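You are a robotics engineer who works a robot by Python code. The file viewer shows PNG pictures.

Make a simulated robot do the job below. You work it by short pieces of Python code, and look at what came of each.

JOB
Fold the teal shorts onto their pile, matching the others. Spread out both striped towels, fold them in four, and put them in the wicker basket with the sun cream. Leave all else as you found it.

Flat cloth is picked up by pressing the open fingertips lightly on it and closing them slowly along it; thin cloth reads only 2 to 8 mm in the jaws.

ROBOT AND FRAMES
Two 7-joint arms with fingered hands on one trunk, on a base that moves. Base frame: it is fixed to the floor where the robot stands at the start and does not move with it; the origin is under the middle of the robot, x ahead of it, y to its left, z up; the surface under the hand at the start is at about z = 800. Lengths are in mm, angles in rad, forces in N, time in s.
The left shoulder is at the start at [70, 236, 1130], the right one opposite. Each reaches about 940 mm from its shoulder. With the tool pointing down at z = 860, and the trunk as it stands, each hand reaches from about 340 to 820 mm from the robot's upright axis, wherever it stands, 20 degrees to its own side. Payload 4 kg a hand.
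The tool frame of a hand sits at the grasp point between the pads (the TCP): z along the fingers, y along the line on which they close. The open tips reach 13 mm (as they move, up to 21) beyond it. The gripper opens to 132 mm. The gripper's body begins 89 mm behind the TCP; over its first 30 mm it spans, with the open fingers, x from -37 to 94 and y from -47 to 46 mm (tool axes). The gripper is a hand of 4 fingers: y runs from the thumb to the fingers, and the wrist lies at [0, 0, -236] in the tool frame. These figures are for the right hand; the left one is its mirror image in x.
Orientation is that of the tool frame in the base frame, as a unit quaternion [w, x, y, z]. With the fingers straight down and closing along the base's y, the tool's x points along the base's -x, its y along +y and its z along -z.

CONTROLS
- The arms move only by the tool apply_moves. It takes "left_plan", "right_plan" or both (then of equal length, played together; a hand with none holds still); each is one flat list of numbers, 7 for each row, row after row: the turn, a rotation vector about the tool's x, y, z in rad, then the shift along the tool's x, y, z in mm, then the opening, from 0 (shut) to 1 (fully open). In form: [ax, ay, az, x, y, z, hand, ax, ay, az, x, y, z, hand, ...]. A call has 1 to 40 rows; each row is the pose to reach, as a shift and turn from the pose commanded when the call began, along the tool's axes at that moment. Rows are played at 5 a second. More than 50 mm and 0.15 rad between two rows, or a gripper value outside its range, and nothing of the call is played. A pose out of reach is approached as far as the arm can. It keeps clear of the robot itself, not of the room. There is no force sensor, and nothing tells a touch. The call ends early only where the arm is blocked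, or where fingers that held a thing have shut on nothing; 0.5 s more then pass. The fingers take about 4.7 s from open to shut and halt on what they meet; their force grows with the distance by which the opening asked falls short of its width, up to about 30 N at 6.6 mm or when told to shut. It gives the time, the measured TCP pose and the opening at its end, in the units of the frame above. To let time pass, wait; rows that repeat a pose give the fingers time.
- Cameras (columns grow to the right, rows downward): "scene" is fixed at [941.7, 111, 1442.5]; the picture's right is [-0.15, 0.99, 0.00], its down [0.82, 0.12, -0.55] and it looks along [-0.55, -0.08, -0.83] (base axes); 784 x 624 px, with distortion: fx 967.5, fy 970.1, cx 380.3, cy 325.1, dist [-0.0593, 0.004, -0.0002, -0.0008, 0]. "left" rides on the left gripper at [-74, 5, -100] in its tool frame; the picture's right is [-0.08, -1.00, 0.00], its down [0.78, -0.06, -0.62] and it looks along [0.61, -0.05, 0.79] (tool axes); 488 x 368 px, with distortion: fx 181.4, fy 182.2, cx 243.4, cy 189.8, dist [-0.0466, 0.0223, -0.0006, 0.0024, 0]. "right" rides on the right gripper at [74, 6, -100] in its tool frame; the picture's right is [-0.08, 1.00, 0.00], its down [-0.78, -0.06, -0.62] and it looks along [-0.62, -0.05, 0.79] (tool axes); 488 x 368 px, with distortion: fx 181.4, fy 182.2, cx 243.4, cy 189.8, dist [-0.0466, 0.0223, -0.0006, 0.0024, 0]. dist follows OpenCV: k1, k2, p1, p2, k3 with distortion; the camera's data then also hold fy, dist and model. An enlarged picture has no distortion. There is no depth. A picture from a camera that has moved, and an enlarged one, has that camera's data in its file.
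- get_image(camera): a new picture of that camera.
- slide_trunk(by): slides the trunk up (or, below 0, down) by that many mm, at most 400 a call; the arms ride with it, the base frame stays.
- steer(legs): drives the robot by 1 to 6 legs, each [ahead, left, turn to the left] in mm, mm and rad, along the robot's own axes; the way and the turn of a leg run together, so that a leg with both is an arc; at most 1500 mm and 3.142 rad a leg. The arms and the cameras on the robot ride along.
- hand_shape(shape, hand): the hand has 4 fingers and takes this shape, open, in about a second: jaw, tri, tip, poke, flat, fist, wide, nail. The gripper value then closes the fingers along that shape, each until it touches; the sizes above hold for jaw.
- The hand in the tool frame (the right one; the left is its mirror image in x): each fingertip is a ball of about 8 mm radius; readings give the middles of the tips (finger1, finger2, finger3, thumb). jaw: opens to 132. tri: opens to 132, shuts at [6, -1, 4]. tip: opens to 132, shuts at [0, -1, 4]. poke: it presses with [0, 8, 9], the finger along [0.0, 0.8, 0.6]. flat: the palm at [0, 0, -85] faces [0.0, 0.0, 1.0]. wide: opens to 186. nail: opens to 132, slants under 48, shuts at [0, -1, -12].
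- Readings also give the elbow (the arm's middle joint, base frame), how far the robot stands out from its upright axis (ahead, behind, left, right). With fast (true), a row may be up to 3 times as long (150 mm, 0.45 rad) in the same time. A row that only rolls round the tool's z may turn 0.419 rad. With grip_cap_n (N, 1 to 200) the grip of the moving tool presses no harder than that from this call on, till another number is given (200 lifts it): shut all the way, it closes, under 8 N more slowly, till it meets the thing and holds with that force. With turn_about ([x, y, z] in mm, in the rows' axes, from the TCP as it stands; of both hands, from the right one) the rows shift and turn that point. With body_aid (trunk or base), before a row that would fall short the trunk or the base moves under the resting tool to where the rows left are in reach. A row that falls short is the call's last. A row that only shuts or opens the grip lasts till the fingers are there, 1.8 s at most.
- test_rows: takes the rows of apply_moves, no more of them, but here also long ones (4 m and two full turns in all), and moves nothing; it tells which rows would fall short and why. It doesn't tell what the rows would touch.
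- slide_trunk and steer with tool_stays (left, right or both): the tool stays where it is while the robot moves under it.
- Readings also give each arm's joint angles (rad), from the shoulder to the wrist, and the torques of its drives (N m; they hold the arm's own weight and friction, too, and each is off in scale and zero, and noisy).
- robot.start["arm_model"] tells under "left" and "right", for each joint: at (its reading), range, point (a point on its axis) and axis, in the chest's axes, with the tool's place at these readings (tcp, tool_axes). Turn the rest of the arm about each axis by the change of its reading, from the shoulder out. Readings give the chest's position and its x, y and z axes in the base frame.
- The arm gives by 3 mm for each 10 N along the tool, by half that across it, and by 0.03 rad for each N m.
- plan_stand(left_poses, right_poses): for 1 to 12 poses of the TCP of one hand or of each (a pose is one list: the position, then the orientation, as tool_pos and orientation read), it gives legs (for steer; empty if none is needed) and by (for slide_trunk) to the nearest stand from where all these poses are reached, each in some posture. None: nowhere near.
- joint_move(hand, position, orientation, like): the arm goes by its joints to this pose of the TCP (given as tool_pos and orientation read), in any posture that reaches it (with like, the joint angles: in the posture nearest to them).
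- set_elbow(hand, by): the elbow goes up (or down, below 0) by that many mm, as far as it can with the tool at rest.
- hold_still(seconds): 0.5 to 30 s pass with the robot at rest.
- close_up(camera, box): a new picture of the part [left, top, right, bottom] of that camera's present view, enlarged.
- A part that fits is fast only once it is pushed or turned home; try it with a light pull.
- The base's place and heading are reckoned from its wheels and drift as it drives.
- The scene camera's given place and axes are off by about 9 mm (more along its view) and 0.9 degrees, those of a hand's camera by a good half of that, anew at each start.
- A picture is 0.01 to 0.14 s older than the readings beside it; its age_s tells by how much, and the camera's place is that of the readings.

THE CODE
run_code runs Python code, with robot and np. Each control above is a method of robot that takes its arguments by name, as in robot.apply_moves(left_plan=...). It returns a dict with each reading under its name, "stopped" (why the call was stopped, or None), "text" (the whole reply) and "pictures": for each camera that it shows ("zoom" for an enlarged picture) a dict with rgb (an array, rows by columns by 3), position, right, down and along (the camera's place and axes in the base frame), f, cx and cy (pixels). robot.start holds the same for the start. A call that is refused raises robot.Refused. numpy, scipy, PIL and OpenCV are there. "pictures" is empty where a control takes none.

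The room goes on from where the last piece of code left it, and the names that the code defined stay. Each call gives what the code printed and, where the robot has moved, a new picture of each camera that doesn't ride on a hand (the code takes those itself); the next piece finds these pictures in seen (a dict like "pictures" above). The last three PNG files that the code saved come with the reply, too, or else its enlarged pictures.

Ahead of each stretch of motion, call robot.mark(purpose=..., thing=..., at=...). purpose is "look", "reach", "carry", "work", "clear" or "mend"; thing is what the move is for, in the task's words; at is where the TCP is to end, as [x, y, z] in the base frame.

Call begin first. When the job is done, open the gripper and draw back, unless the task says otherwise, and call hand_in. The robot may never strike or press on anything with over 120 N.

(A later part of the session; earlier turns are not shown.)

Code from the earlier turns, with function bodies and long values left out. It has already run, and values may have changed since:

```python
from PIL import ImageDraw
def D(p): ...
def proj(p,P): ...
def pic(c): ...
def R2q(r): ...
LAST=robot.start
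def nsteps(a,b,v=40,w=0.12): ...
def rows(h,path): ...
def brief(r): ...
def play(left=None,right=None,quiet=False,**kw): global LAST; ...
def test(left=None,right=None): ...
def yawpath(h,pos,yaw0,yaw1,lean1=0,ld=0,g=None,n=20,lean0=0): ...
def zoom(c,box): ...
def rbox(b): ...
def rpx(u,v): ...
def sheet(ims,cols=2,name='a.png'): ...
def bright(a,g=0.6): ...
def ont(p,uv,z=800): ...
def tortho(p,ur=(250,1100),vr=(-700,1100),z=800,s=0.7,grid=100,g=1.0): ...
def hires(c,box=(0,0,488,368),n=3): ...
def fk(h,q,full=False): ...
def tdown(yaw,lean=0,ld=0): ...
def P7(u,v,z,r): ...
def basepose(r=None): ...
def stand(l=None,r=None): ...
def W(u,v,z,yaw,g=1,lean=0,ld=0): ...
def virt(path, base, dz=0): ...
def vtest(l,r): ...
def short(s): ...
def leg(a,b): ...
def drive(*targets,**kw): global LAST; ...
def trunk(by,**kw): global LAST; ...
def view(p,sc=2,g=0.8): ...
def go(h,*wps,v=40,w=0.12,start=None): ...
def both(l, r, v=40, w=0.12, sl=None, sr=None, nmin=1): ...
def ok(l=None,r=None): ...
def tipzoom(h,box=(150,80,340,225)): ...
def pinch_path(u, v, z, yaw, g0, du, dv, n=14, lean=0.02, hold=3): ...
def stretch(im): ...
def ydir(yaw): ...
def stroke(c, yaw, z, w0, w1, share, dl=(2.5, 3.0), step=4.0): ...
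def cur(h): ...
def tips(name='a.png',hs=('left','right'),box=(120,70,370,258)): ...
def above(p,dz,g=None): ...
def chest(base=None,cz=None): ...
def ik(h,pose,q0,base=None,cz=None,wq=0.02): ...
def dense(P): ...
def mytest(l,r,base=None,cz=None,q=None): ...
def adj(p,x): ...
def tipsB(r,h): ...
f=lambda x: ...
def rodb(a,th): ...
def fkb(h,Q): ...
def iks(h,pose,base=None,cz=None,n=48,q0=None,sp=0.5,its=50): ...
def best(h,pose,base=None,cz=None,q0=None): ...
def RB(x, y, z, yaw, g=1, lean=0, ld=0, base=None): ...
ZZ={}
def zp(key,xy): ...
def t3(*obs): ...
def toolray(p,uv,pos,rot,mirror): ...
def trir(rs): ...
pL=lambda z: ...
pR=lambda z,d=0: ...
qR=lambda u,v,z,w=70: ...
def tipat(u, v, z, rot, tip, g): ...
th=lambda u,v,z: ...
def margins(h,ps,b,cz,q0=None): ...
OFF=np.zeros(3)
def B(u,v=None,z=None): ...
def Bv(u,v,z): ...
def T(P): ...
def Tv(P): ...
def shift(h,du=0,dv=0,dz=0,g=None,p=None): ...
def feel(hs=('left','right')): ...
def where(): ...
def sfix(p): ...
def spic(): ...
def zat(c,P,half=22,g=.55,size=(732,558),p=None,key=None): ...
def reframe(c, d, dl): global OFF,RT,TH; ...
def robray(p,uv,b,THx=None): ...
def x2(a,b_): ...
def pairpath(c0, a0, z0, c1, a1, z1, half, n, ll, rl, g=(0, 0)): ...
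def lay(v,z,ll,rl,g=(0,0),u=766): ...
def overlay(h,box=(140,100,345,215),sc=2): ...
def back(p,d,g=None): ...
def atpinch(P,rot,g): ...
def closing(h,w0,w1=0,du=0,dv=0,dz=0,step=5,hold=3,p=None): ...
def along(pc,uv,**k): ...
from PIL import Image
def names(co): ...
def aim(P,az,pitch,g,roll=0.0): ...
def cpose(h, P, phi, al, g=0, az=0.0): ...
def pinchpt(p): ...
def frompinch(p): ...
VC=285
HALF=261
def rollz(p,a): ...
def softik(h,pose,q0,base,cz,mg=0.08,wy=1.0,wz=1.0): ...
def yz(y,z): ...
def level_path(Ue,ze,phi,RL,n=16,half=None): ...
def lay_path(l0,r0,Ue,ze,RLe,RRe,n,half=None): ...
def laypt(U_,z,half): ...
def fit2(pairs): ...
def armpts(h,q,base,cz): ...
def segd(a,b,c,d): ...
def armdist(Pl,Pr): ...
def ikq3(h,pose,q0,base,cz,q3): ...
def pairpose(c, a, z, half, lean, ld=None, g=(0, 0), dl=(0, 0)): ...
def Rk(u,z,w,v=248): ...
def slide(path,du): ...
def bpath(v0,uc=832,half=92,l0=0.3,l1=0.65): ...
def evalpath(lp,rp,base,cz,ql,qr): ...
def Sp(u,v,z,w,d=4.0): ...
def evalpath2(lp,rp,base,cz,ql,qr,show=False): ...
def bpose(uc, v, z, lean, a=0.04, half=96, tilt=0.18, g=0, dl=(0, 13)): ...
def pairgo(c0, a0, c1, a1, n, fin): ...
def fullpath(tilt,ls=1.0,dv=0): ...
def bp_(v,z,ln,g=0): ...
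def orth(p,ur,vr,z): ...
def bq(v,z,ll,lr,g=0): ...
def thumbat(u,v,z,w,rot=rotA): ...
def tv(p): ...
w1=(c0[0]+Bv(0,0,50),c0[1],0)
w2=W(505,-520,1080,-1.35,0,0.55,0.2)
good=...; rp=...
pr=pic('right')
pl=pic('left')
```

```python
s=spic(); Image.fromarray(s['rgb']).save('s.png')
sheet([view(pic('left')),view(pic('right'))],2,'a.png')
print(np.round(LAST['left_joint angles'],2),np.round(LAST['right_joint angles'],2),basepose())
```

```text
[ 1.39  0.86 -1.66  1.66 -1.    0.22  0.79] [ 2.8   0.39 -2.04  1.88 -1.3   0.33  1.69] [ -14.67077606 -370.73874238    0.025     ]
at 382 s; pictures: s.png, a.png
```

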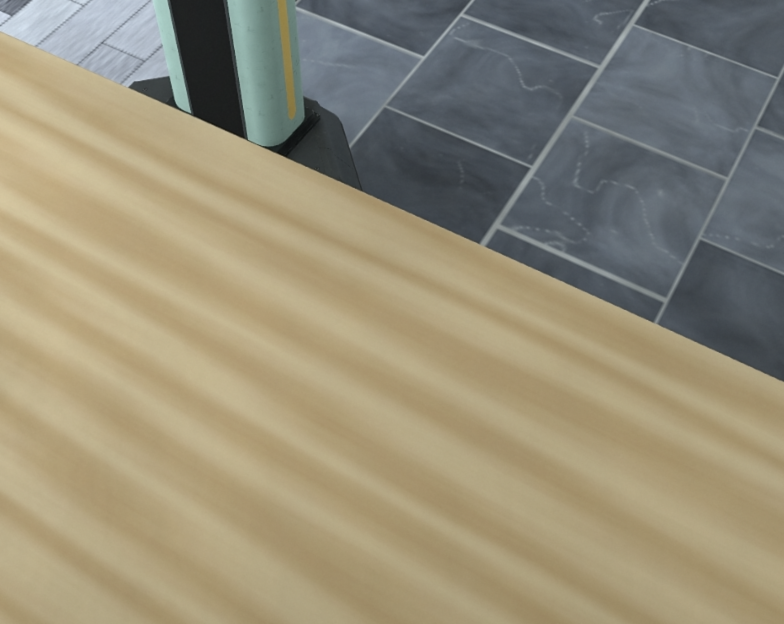

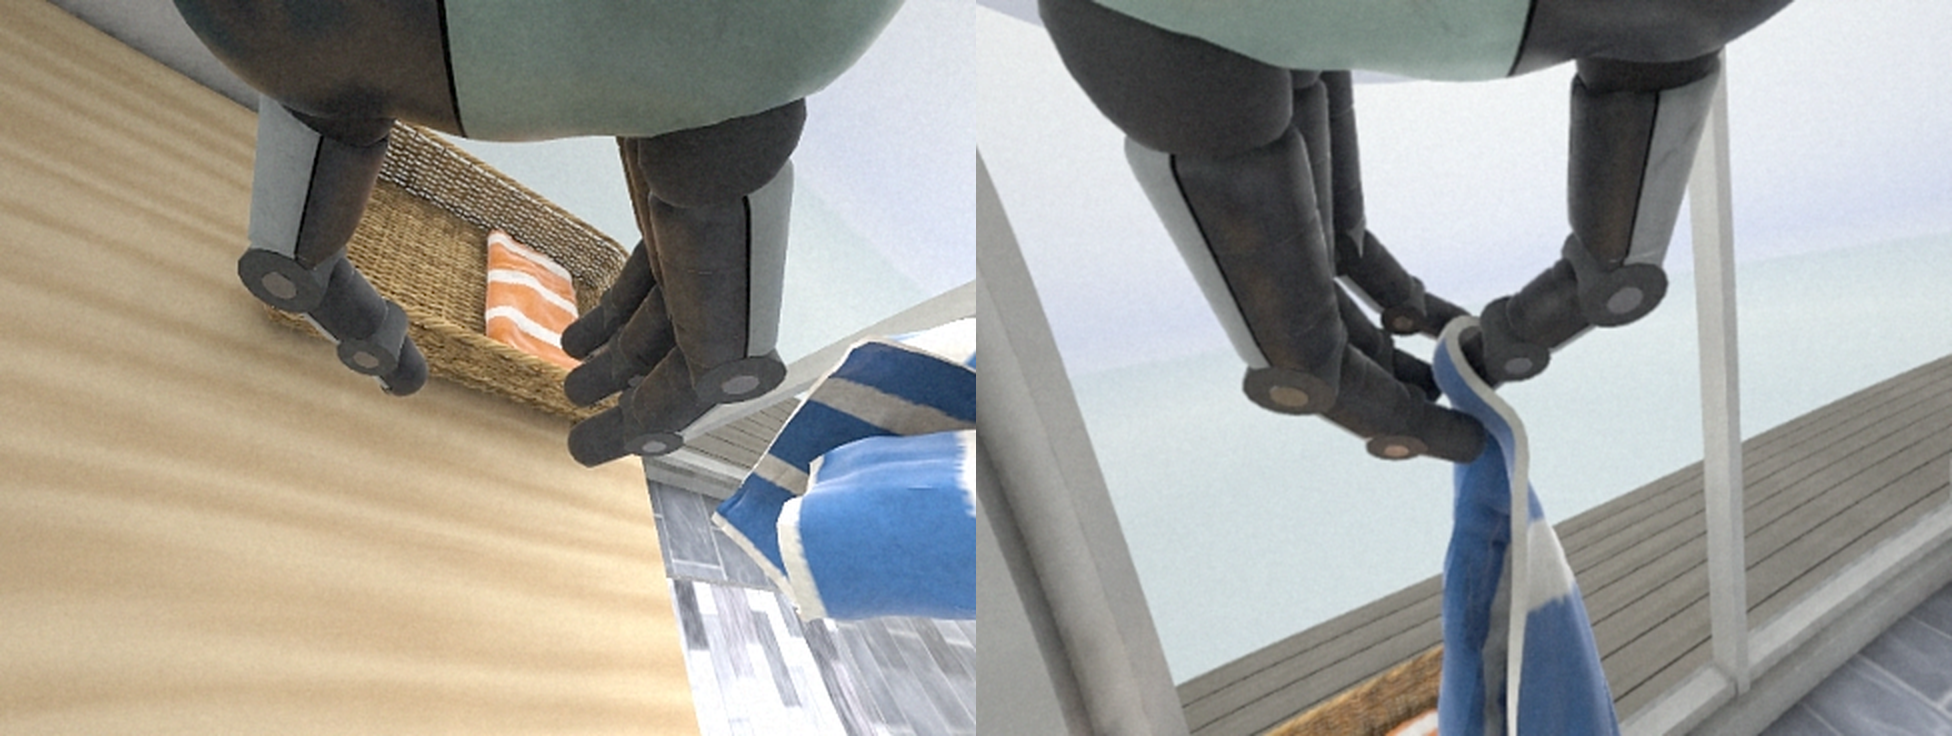

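```python
s=spic()
for U in (450,500,550,600):
    for V in (100,150,200,250,300,350):
        print(U,V,[tuple(np.round(proj(s,B(U,V,z))[0]).astype(int)) for z in (900,1000,1050,1100,1200)])
print(T(s['position']))
print(VC,HALF)
```

```text
450 100 [(np.int64(207), np.int64(178)), (np.int64(187), np.int64(78)), (np.int64(176), np.int64(19)), (np.int64(162), np.int64(-48)), (np.int64(130), np.int64(-212))]
450 150 [(np.int64(261), np.int64(202)), (np.int64(247), np.int64(103)), (np.int64(238), np.int64(44)), (np.int64(229), np.int64(-23)), (np.int64(206), np.int64(-188))]
450 200 [(np.int64(316), np.int64(228)), (np.int64(309), np.int64(130)), (np.int64(305), np.int64(71)), (np.int64(300), np.int64(4)), (np.int64(288), np.int64(-162))]
450 250 [(np.int64(374), np.int64(255)), (np.int64(374), np.int64(158)), (np.int64(374), np.int64(100)), (np.int64(374), np.int64(33)), (np.int64(374), np.int64(-135))]
450 300 [(np.int64(434), np.int64(283)), (np.int64(442), np.int64(187)), (np.int64(447), np.int64(130)), (np.int64(453), np.int64(63)), (np.int64(467), np.int64(-104))]
450 350 [(np.int64(496), np.int64(312)), (np.int64(513), np.int64(218)), (np.int64(524), np.int64(161)), (np.int64(536), np.int64(96)), (np.int64(565), np.int64(-72))]
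500 100 [(np.int64(168), np.int64(220)), (np.int64(142), np.int64(122)), (np.int64(127), np.int64(63)), (np.int64(110), np.int64(-3)), (np.int64(67), np.int64(-169))]
500 150 [(np.int64(222), np.int64(246)), (np.int64(203), np.int64(149)), (np.int64(191), np.int64(91)), (np.int64(178), np.int64(24)), (np.int64(145), np.int64(-143))]
500 200 [(np.int64(279), np.int64(274)), (np.int64(266), np.int64(178)), (np.int64(259), np.int64(120)), (np.int64(250), np.int64(54)), (np.int64(229), np.int64(-114))]
500 250 [(np.int64(338), np.int64(303)), (np.int64(333), np.int64(208)), (np.int64(330), np.int64(151)), (np.int64(327), np.int64(85)), (np.int64(319), np.int64(-83))]
500 300 [(np.int64(399), np.int64(333)), (np.int64(403), np.int64(240)), (np.int64(405), np.int64(184)), (np.int64(408), np.int64(118)), (np.int64(415), np.int64(-50))]
500 350 [(np.int64(464), np.int64(364)), (np.int64(477), np.int64(274)), (np.int64(485), np.int64(218)), (np.int64(494), np.int64(154)), (np.int64(518), np.int64(-13))]
550 100 [(np.int64(126), np.int64(266)), (np.int64(94), np.int64(170)), (np.int64(74), np.int64(112)), (np.int64(52), np.int64(45)), (np.int64(-3), np.int64(-121))]
550 150 [(np.int64(181), np.int64(294)), (np.int64(155), np.int64(199)), (np.int64(140), np.int64(142)), (np.int64(122), np.int64(76)), (np.int64(77), np.int64(-92))]
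550 200 [(np.int64(239), np.int64(323)), (np.int64(220), np.int64(230)), (np.int64(209), np.int64(174)), (np.int64(196), np.int64(108)), (np.int64(163), np.int64(-60))]
550 250 [(np.int64(299), np.int64(354)), (np.int64(289), np.int64(263)), (np.int64(282), np.int64(208)), (np.int64(275), np.int64(142)), (np.int64(256), np.int64(-25))]
550 300 [(np.int64(362), np.int64(386)), (np.int64(361), np.int64(298)), (np.int64(360), np.int64(243)), (np.int64(359), np.int64(179)), (np.int64(356), np.int64(13))]
550 350 [(np.int64(428), np.int64(420)), (np.int64(437), np.int64(334)), (np.int64(442), np.int64(281)), (np.int64(448), np.int64(219)), (np.int64(464), np.int64(54))]
600 100 [(np.int64(81), np.int64(314)), (np.int64(41), np.int64(221)), (np.int64(17), np.int64(165)), (np.int64(-10), np.int64(99)), (np.int64(-80), np.int64(-67))]
600 150 [(np.int64(137), np.int64(345)), (np.int64(104), np.int64(253)), (np.int64(84), np.int64(197)), (np.int64(61), np.int64(132)), (np.int64(1), np.int64(-34))]
600 200 [(np.int64(196), np.int64(376)), (np.int64(170), np.int64(287)), (np.int64(155), np.int64(232)), (np.int64(136), np.int64(168)), (np.int64(89), np.int64(2))]
600 250 [(np.int64(258), np.int64(410)), (np.int64(241), np.int64(323)), (np.int64(230), np.int64(269)), (np.int64(217), np.int64(206)), (np.int64(185), np.int64(41))]
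600 300 [(np.int64(322), np.int64(444)), (np.int64(315), np.int64(361)), (np.int64(310), np.int64(309)), (np.int64(304), np.int64(247)), (np.int64(289), np.int64(84))]
600 350 [(np.int64(390), np.int64(481)), (np.int64(393), np.int64(401)), (np.int64(394), np.int64(351)), (np.int64(396), np.int64(291)), (np.int64(402), np.int64(131))]
[ 830.55235935  473.39965465 1454.9266564 ]
285 261
at 383 s; pictures: none, as the robot has not moved
```

```python
robot.mark(purpose='carry',thing='blue striped towel',at=[float(x) for x in B(525,170,1544)])
drive((-40,285,0.03))
robot.hold_still(seconds=1.0) if False else None
where()
s=spic(); Image.fromarray(s['rgb']).save('s.png')
pl=pic('left'); pr=pic('right')
sheet([view(pl),view(pr)],2,'a.png')
```

```text
base [-43.267 291.086   0.037] stopped None
left [ 488.2  469.7 1054.5] w 51.5 z axis [ 0.01 -0.48 -0.88] y axis [ 0.02 -0.88  0.48]
right [ 520.1  179.3 1545.6] w 0.0 z axis [ 0.68 -0.1  -0.73] y axis [0.25 0.96 0.1 ]
at 388 s; pictures: scene, s.png, a.png
```

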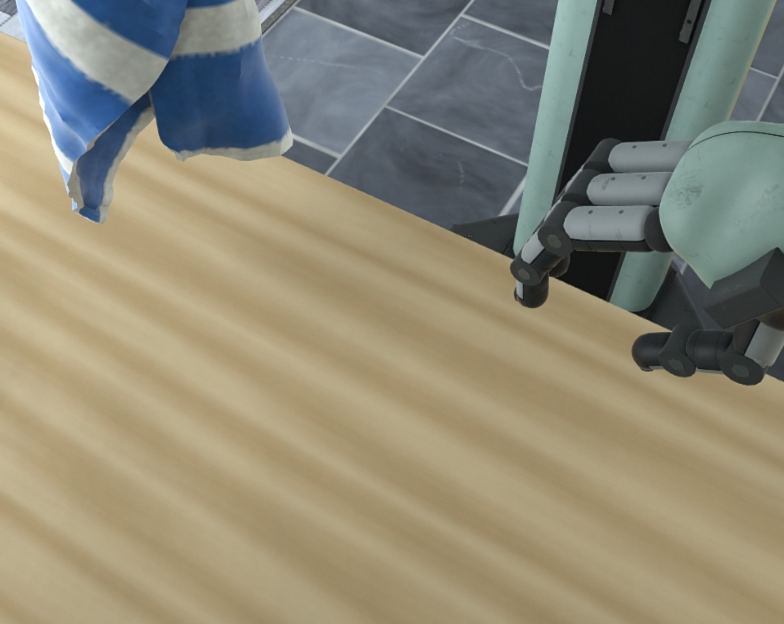

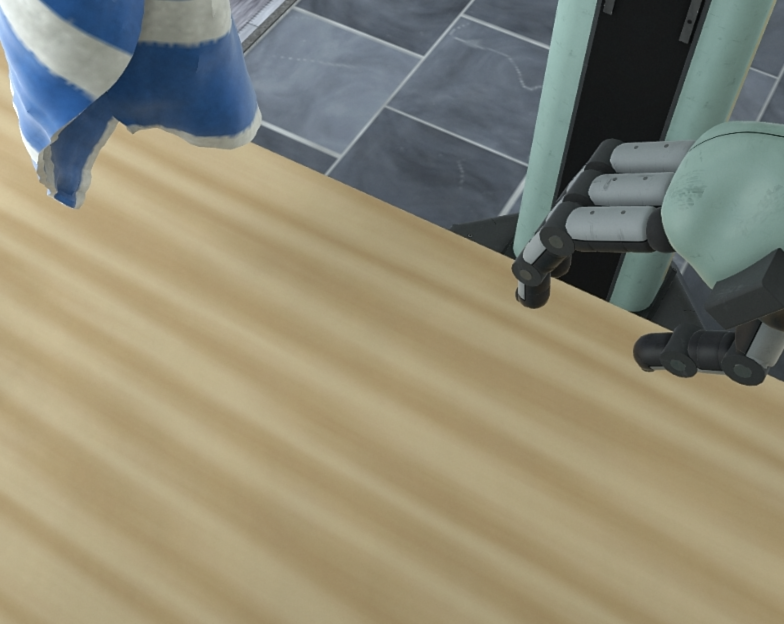

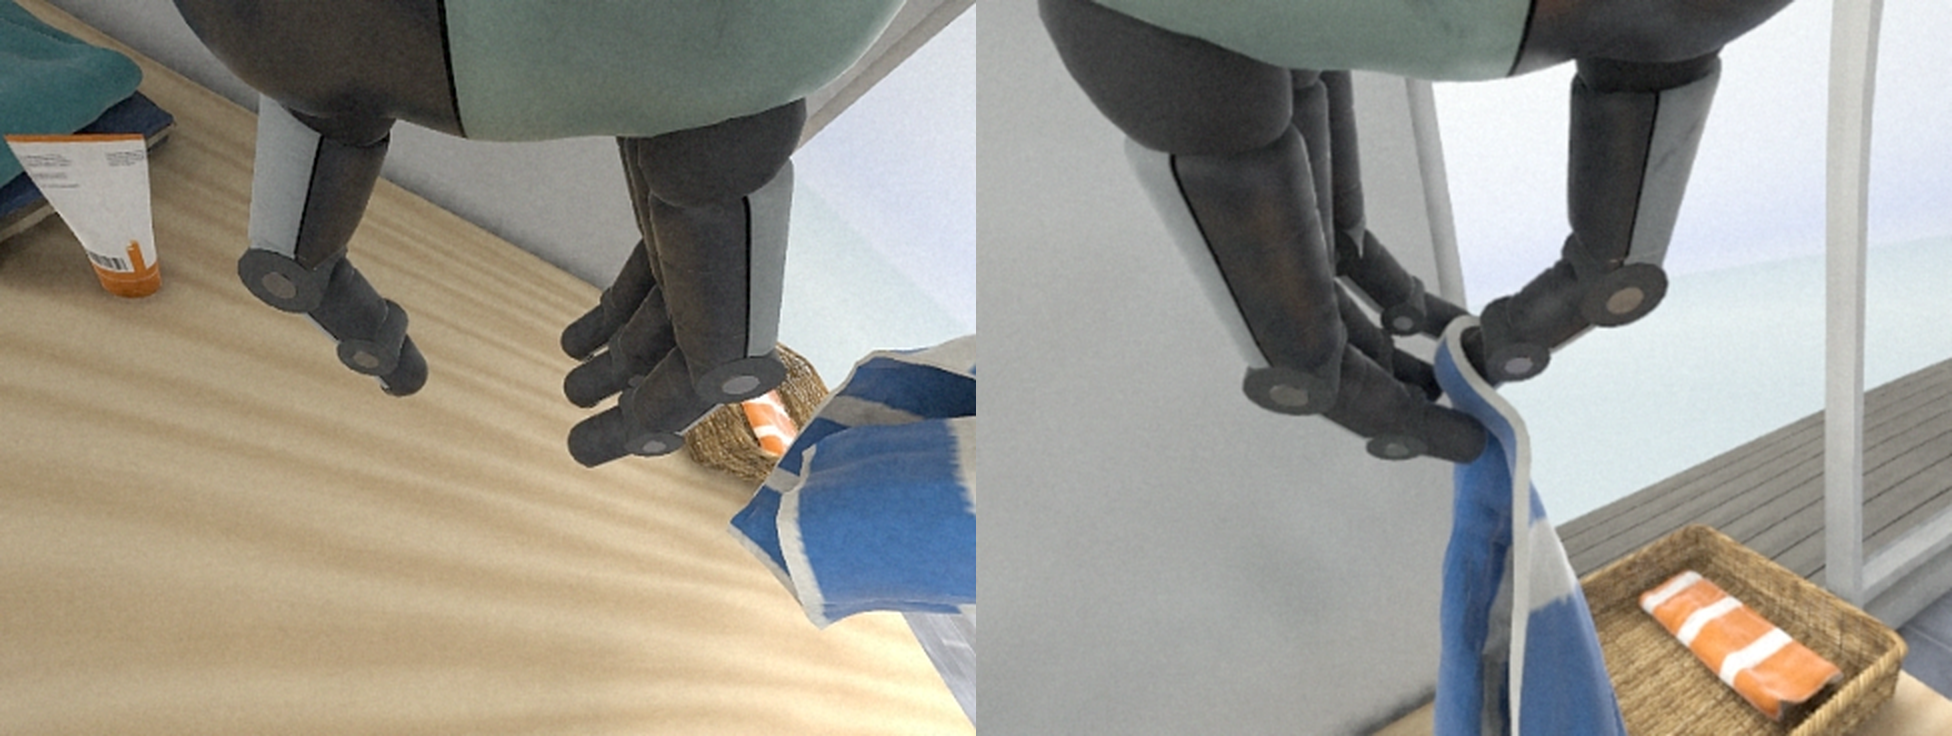

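```python
s=spic(); pl=pic('left')
z1=sfix(zoom('scene',[0,0,340,270])); 
z2=zoom('left',[0,20,200,170])
ZZ['s1']=(z1,False,(980,778)); ZZ['l1']=(z2,True,(980,735))
sheet([Image.fromarray(bright(z1['rgb'],.7)).resize((980,778),Image.LANCZOS),Image.fromarray(bright(z2['rgb'],.7)).rotate(180).resize((980,735),Image.LANCZOS)],2,'a.png')
s2=spic()
sheet([s['rgb'],s2['rgb']],2,'b.png')
```

```text
at 393 s; pictures: a.png, b.png
```

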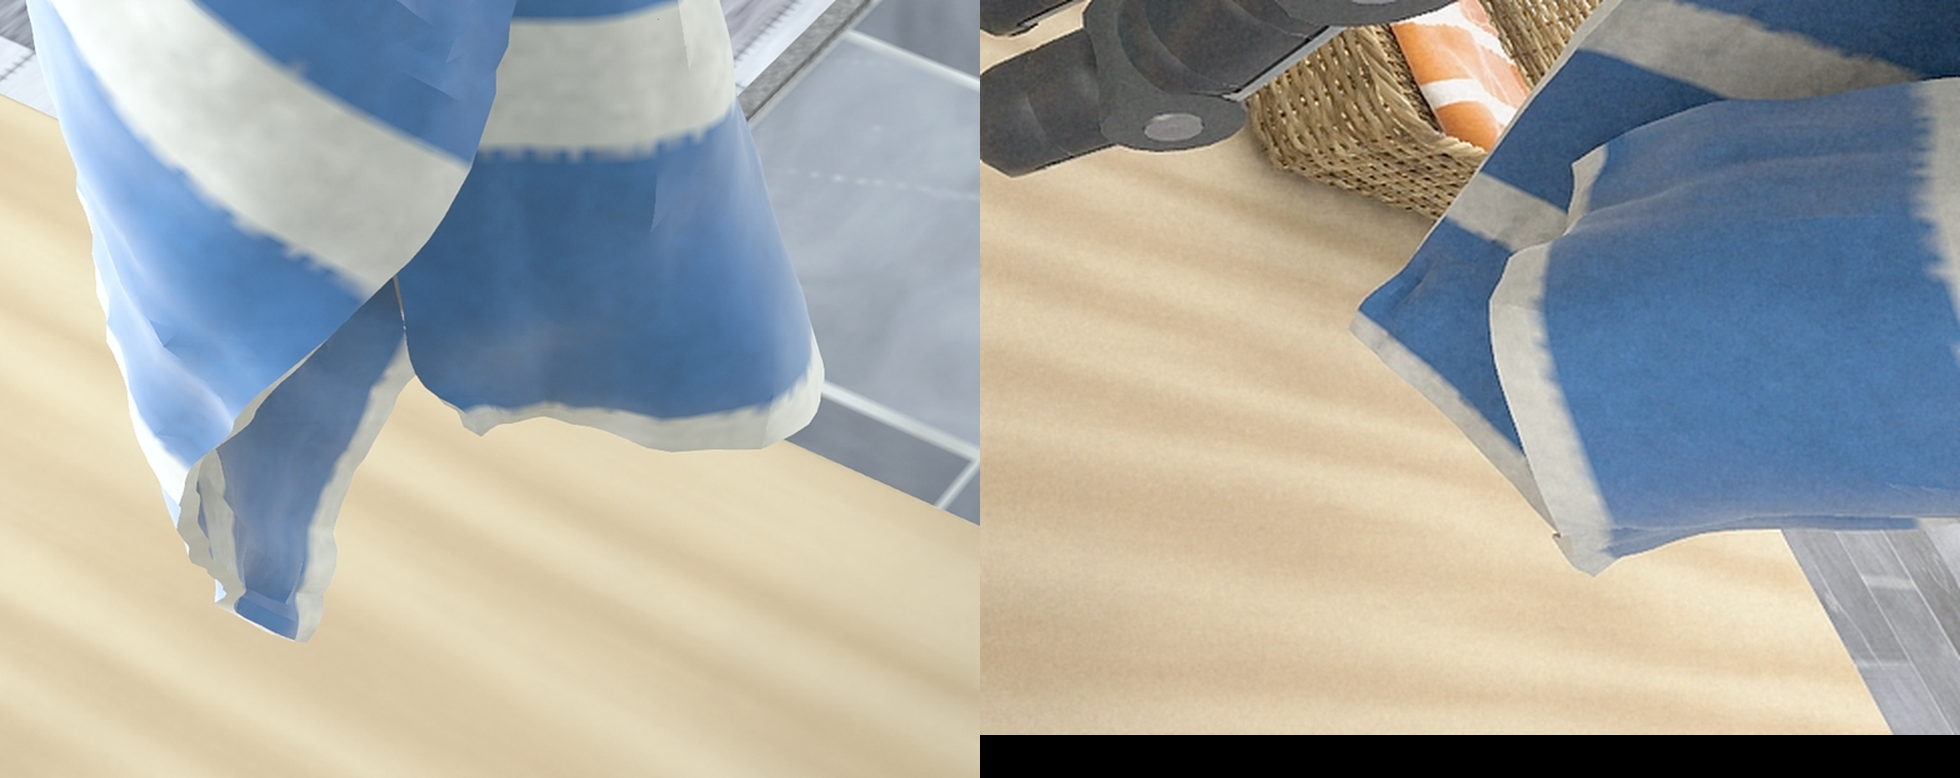

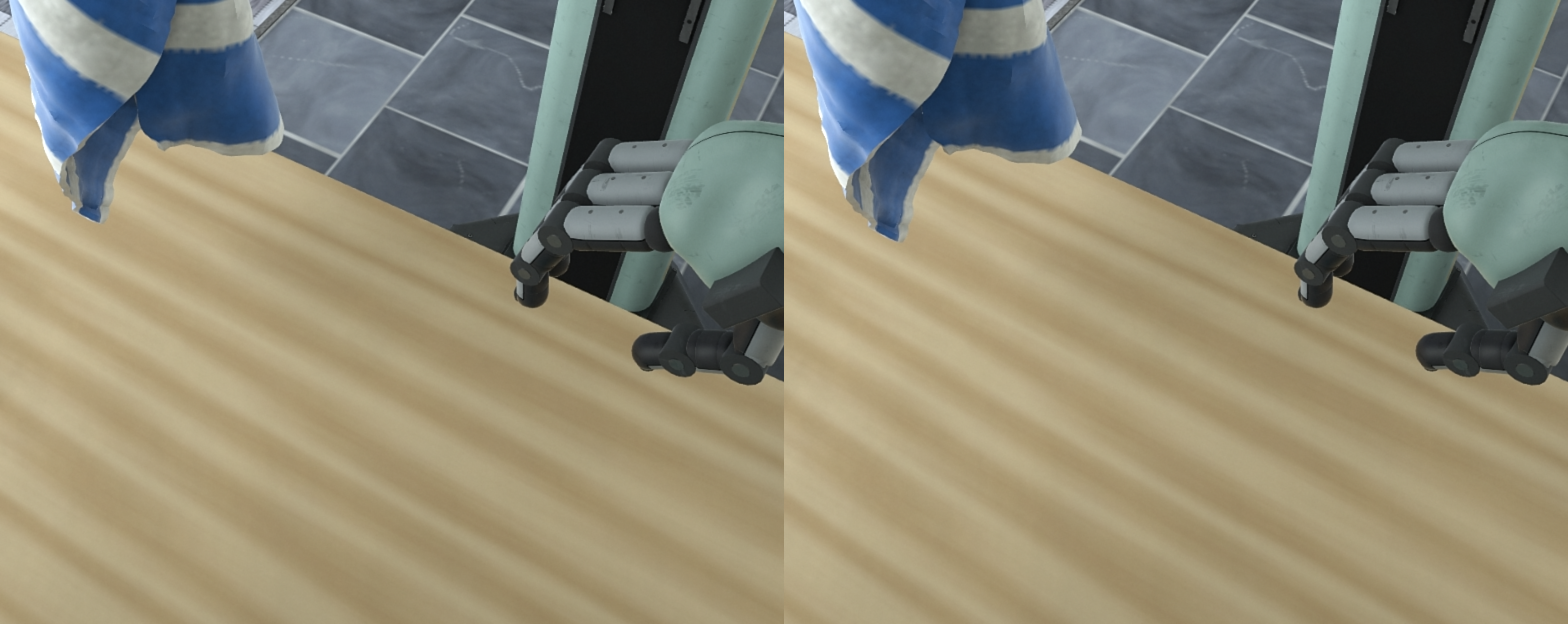

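```python
import time
for i in range(3):
    time.sleep(1.2)
    s=spic(); a=s['rgb'][:260,:330].astype(float); m=(a[...,2]-a[...,0]>40)
    ys,xs=np.nonzero(m); print(xs.mean().round(1),ys.max())
z1=sfix(zoom('scene',[60,20,320,226])); 
z2=zoom('left',[0,90,130,188])
ZZ['s1']=(z1,False,(980,778)); ZZ['l1']=(z2,True,(980,735))
sheet([Image.fromarray(bright(z1['rgb'],.7)).resize((980,778),Image.LANCZOS),Image.fromarray(bright(z2['rgb'],.7)).rotate(180).resize((980,735),Image.LANCZOS)],2,'a.png')
z3=zoom('right',[150,0,350,200]); Image.fromarray(bright(z3['rgb'],.7)).rotate(180).save('b.png')
```

```text
151.1 237
151.1 237
151.1 237
at 394 s; pictures: a.png, b.png
```

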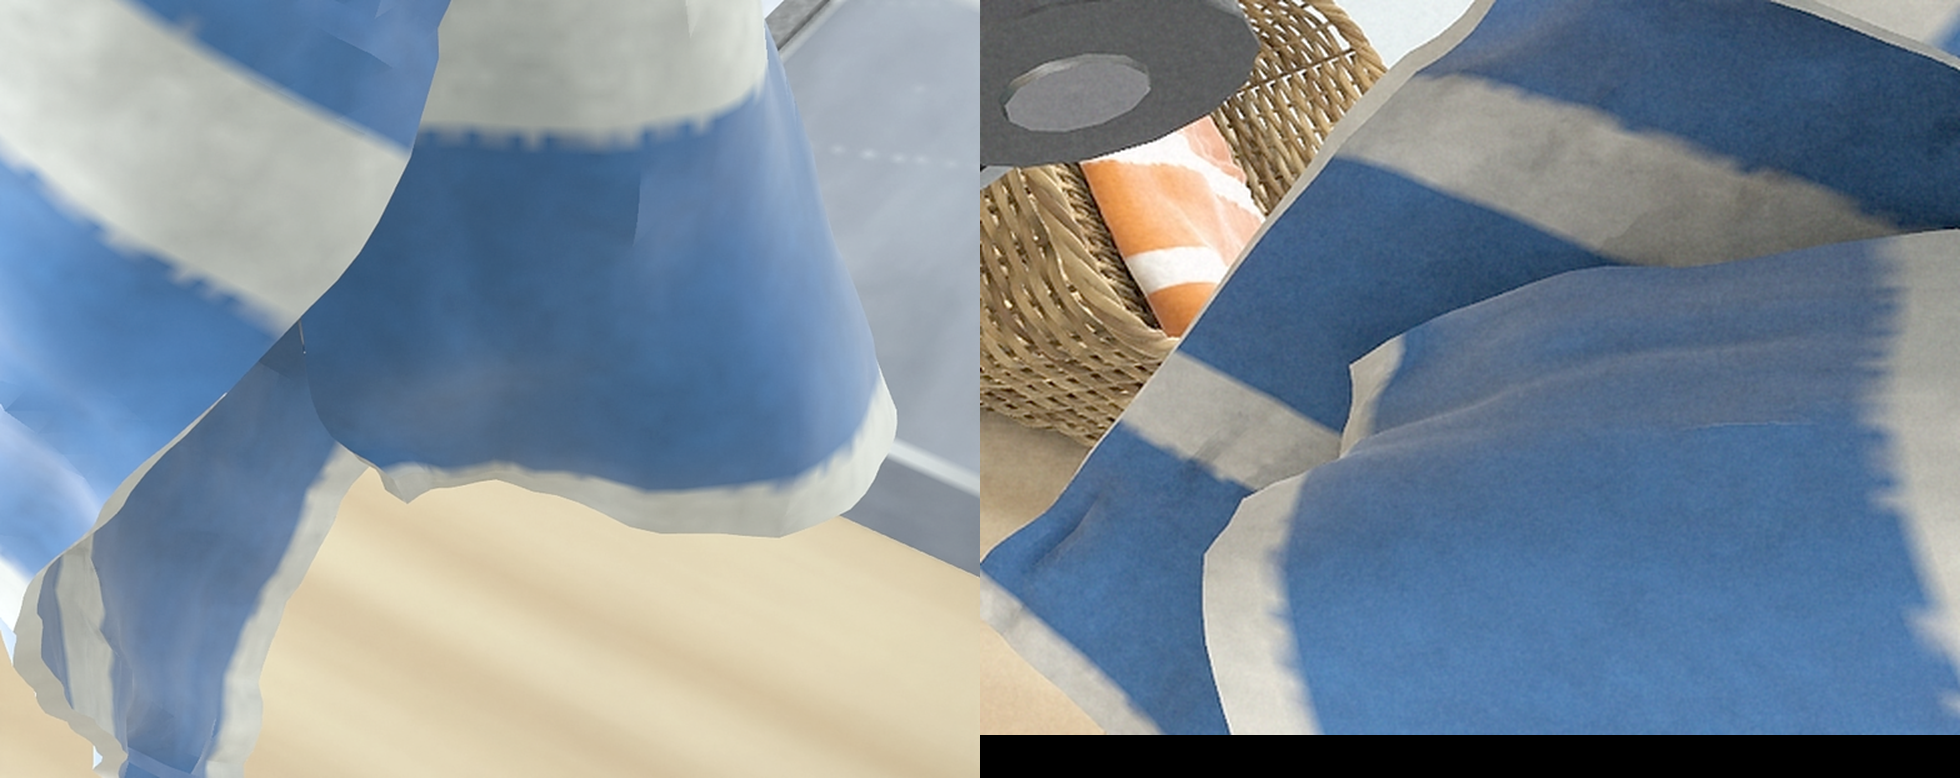

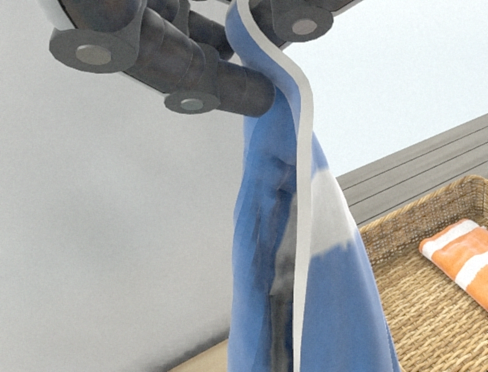

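```python
for a,b in [((408,500),(1350,365)),((497,480),(1340,455)),((632,528),(1243,497)),((778,537),(1205,555)),((380,470),(1400,338))]:
    print(t3(('s1',a),('l1',b)))
pl=pic('left'); s=spic()
print(T(pl['position']),T(s['position']))
# larger views
zl=zoom('left',[0,0,244,184]); ZZ['l2']=(zl,True,(976,736))
zs=sfix(zoom('scene',[0,0,340,270])); ZZ['s2']=(zs,False,(980,778))
sheet([Image.fromarray(bright(zs['rgb'],.6)).resize((980,778),Image.LANCZOS),Image.fromarray(bright(zl['rgb'],.6)).rotate(180).resize((976,736),Image.LANCZOS)],2,'a.png')
zs3=sfix(zoom('scene',[90,70,220,173])); ZZ['s3']=(zs3,False,(980,778))
zl3=zoom('left',[30,110,111,171]); ZZ['l3']=(zl3,True,(976,736))
sheet([Image.fromarray(bright(zs3['rgb'],.5)).resize((980,778),Image.LANCZOS),Image.fromarray(bright(zl3['rgb'],.5)).rotate(180).resize((976,736),Image.LANCZOS)],2,'b.png')
```

```text
(array([ 544. ,  163.1, 1032.8]), array([7.1, 7.1]))
(array([ 526.5,  166. , 1024.5]), array([6.5, 6.5]))
(array([ 516.2,  184.2, 1012.8]), array([7.1, 7.1]))
(array([ 501.9,  203.2, 1009.6]), array([5.9, 5.9]))
(array([ 547.2,  162. , 1042.3]), array([6.8, 6.8]))
[ 412.46315312  509.82915763 1145.7       ] [ 830.55235935  473.39965465 1454.9266564 ]
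at 394 s; pictures: a.png, b.png
```

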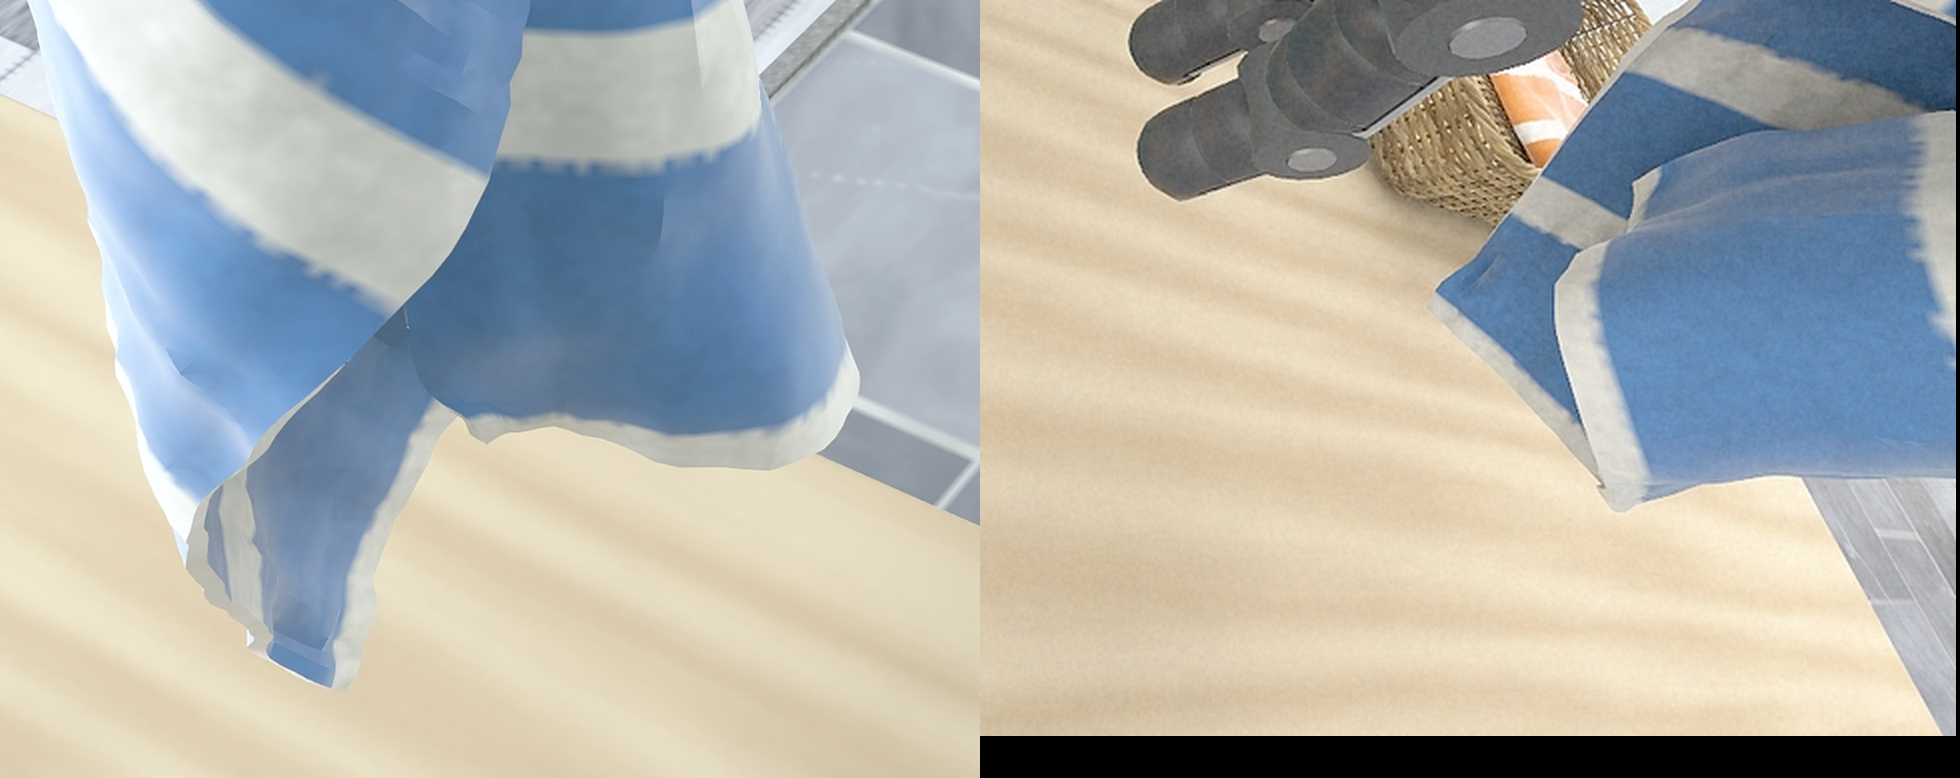

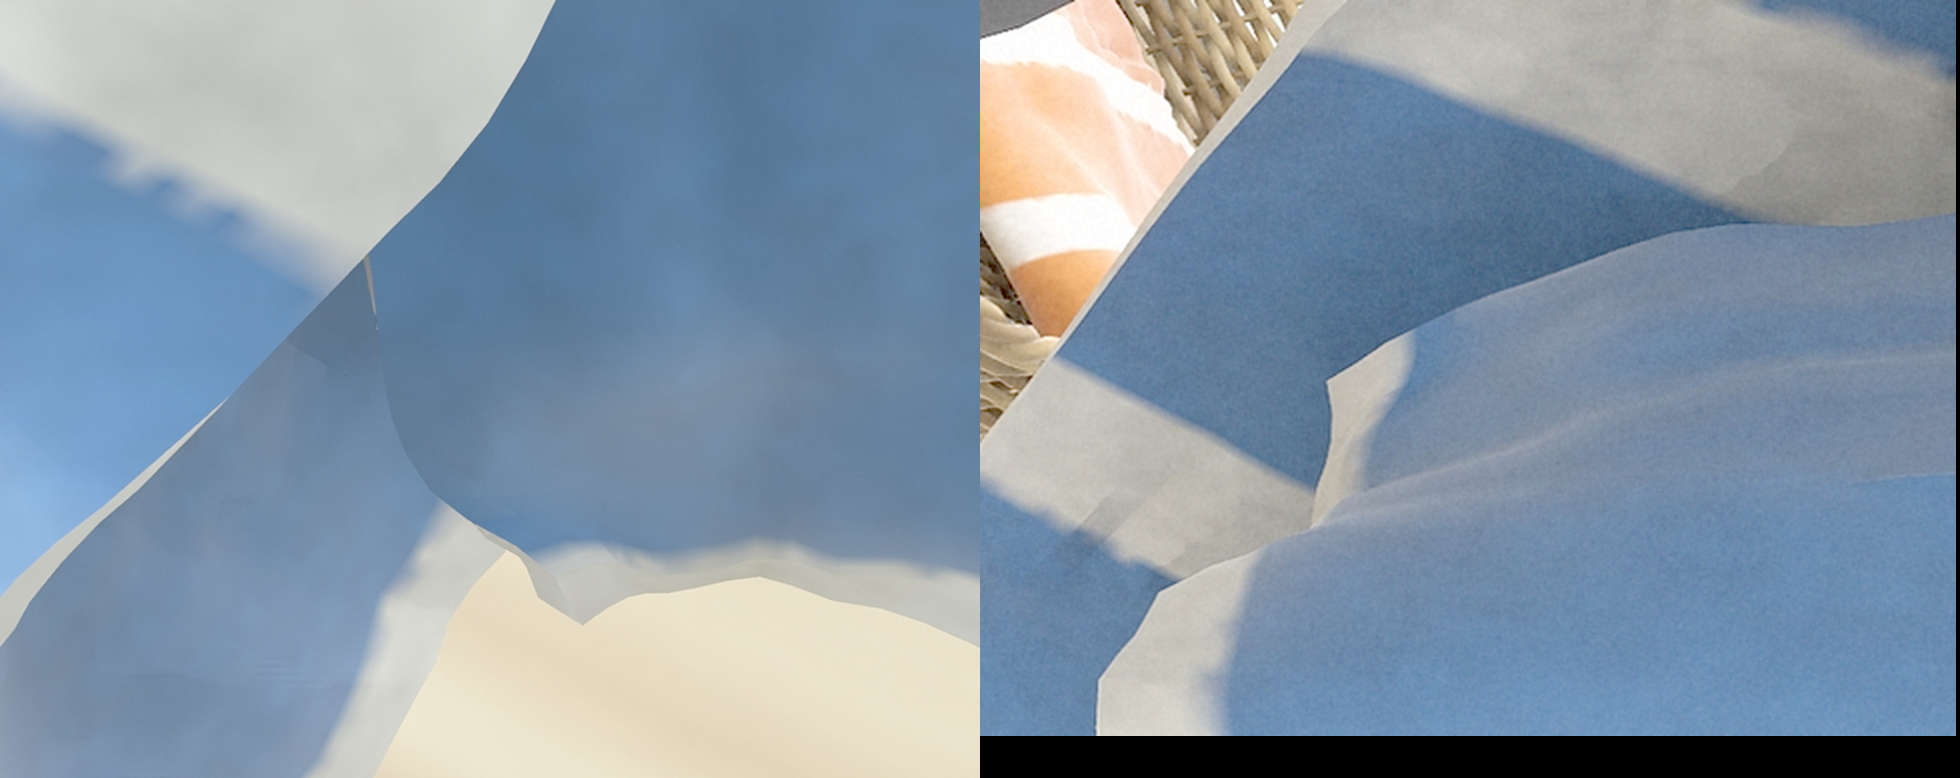

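```python
r=LAST
tp=tipsB(r,'left'); print(np.round([T(p) for p in tp],1))
s=spic()
zt=sfix(zoom('scene',[490,230,700,397])); ZZ['st']=(zt,False,(980,778))
im=Image.fromarray(bright(zt['rgb'],.5)).resize((980,778),Image.LANCZOS); d=ImageDraw.Draw(im)
hh,ww=zt['rgb'].shape[:2]
for p in tp:
    u,v=proj(zt,p)[0]; u*=980/ww; v*=778/hh; rr=8*zt['f']*980/ww/np.linalg.norm(p-zt['position']); d.ellipse([u-rr,v-rr,u+rr,v+rr],outline='red')
im.save('a.png')
print(OFF)
for nm,a,b in [('M mid stripe low',(400,310),(1622,72)),('M mid stripe up',(490,178),(1672,25)),('M low stripe low',(186,560),(1512,215)),('M low stripe up',(200,503),(1540,178)),('bottom',(340,690),(1432,303)),('fold',(858,385),(1620,512))]:
    print(nm,t3(('s2',a),('l2',(b[0]-980,b[1]))))
print('--- flap with the x offset right')
for a,b in [((583,624),(1328-980,381)),((759,577),(1312-980,527))]:
    print(t3(('s3',a),('l3',b)))
```

```text
[[ 465.7  437.4 1065.9]
 [ 489.1  436.7 1066.3]
 [ 512.   437.9 1065.1]
 [ 488.   498.9 1034.9]]
[ 2.67862282 -3.23509041  0.        ]
M mid stripe low (array([ 568.1,  174.6, 1068.5]), array([26.6, 26.6]))
M mid stripe up (array([ 562.2,  199.2, 1100.5]), array([31.6, 31.6]))
M low stripe low (array([568.5,  81.1, 957.2]), array([18., 18.]))
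M low stripe up (array([573.2, 100.6, 988.1]), array([20.5, 20.5]))
bottom (array([538.8,  81.7, 891. ]), array([9.3, 9.3]))
fold (array([441.2, 183.8, 986. ]), array([2.1, 2.1]))
--- flap with the x offset right
(array([ 544.1,  163.1, 1032.6]), array([6.9, 6.9]))
(array([ 526.3,  165.5, 1024. ]), array([6.6, 6.6]))
at 394 s; pictures: a.png
```

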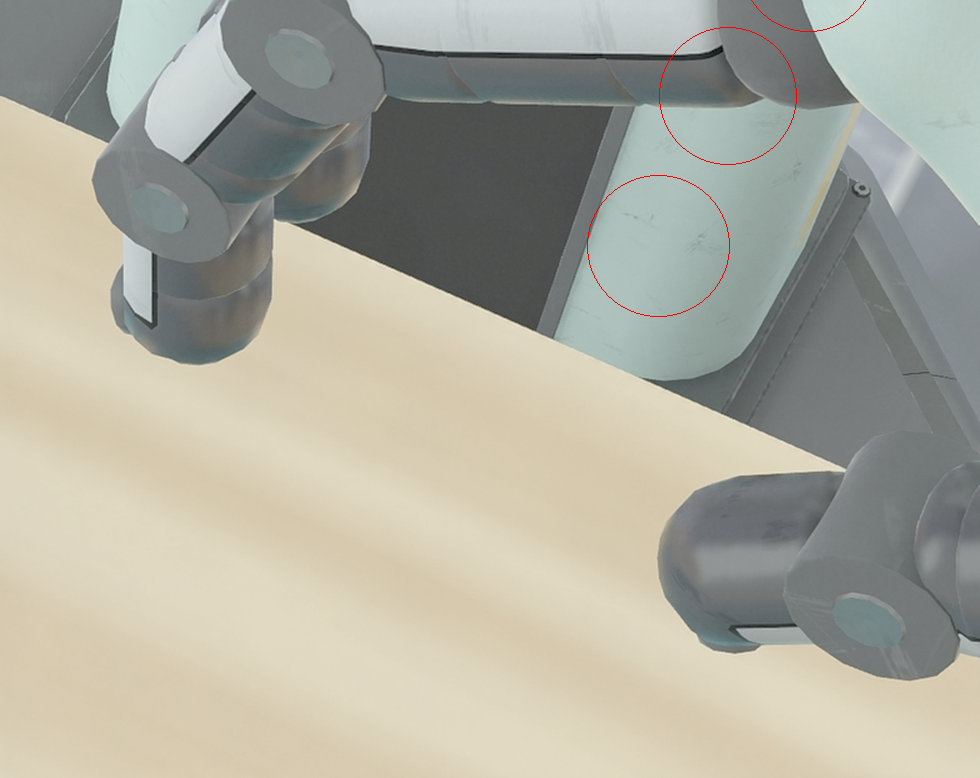

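```python
from scipy.optimize import least_squares
obs=[(tp[2],(200,297)),(tp[3],(733,552))]
def resf(x):
    out=[]
    for p,(a,b) in obs:
        u,v=proj(zt,p-Bv(x[0],x[1],x[2]))[0]; out+=[u*980/ww-a,v*778/hh-b]
    return out+[x[2]*3]
so=least_squares(resf,[0,0,0]); print(so.x,so.fun)
DOFF=Bv(*so.x)
def sp2(p):
    q=dict(p); q['position']=np.array(p['position'])+DOFF; return q
for k in ('s1','s2','s3'):
    ZZ[k+'c']=(sp2(ZZ[k][0]),)+ZZ[k][1:]
for nm,a,b in [('M mid stripe low',(400,310),(1622,72)),('M mid stripe up',(490,178),(1672,25)),('M low stripe low',(186,560),(1512,215)),('M low stripe up',(200,503),(1540,178)),('bottom',(340,690),(1432,303)),('fold',(858,385),(1620,512))]:
    print(nm,t3(('s2c',a),('l2',(b[0]-980,b[1]))))
for a,b in [((408,500),(1350,365)),((497,480),(1340,455)),((632,528),(1243,497)),((778,537),(1205,555)),((380,470),(1400,338))]:
    print(t3(('s1c',a),('l1',b)))
```

```text
[-33.57961381  40.14838396   0.18466316] [ -6.34790534  12.1442988    6.60730293 -12.74505294   0.55398948]
M mid stripe low (array([ 543.2,  224.6, 1082.2]), array([25.1, 25.1]))
M mid stripe up (array([ 536.3,  247.2, 1110.9]), array([30.6, 30.6]))
M low stripe low (array([547.2, 139.8, 983.1]), array([15.6, 15.6]))
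M low stripe up (array([ 550.6,  157. , 1010.3]), array([18.2, 18.2]))
bottom (array([521.5, 143.9, 926.5]), array([6.4, 6.4]))
fold (array([ 435. ,  244.3, 1016.9]), array([0.3, 0.3]))
(array([ 522.9,  216.8, 1051.1]), array([7., 7.]))
(array([ 507.6,  220.9, 1044.8]), array([6.6, 6.6]))
(array([ 498.4,  238.8, 1035.6]), array([6.5, 6.5]))
(array([ 485.8,  257.7, 1034.1]), array([5.2, 5.2]))
(array([ 525.7,  215.3, 1059.2]), array([7., 7.]))
at 394 s; pictures: none, as the robot has not moved
```

```python
pl=pic('left')
ims=[]
for key,box in (('e1',[0,0,120,90]),('e2',[330,220,488,339]),('e3',[150,220,330,356])):
    z=zoom('left',box); ZZ[key]=(z,True,(732,552)); ims.append(Image.fromarray(bright(z['rgb'],.7)).rotate(180).resize((732,552),Image.LANCZOS))
sheet(ims,2,'a.png')
tortho([pl],(250,1100),(-300,1000),800,0.9,100).save('b.png')
```

```text
at 394 s; pictures: a.png, b.png
```

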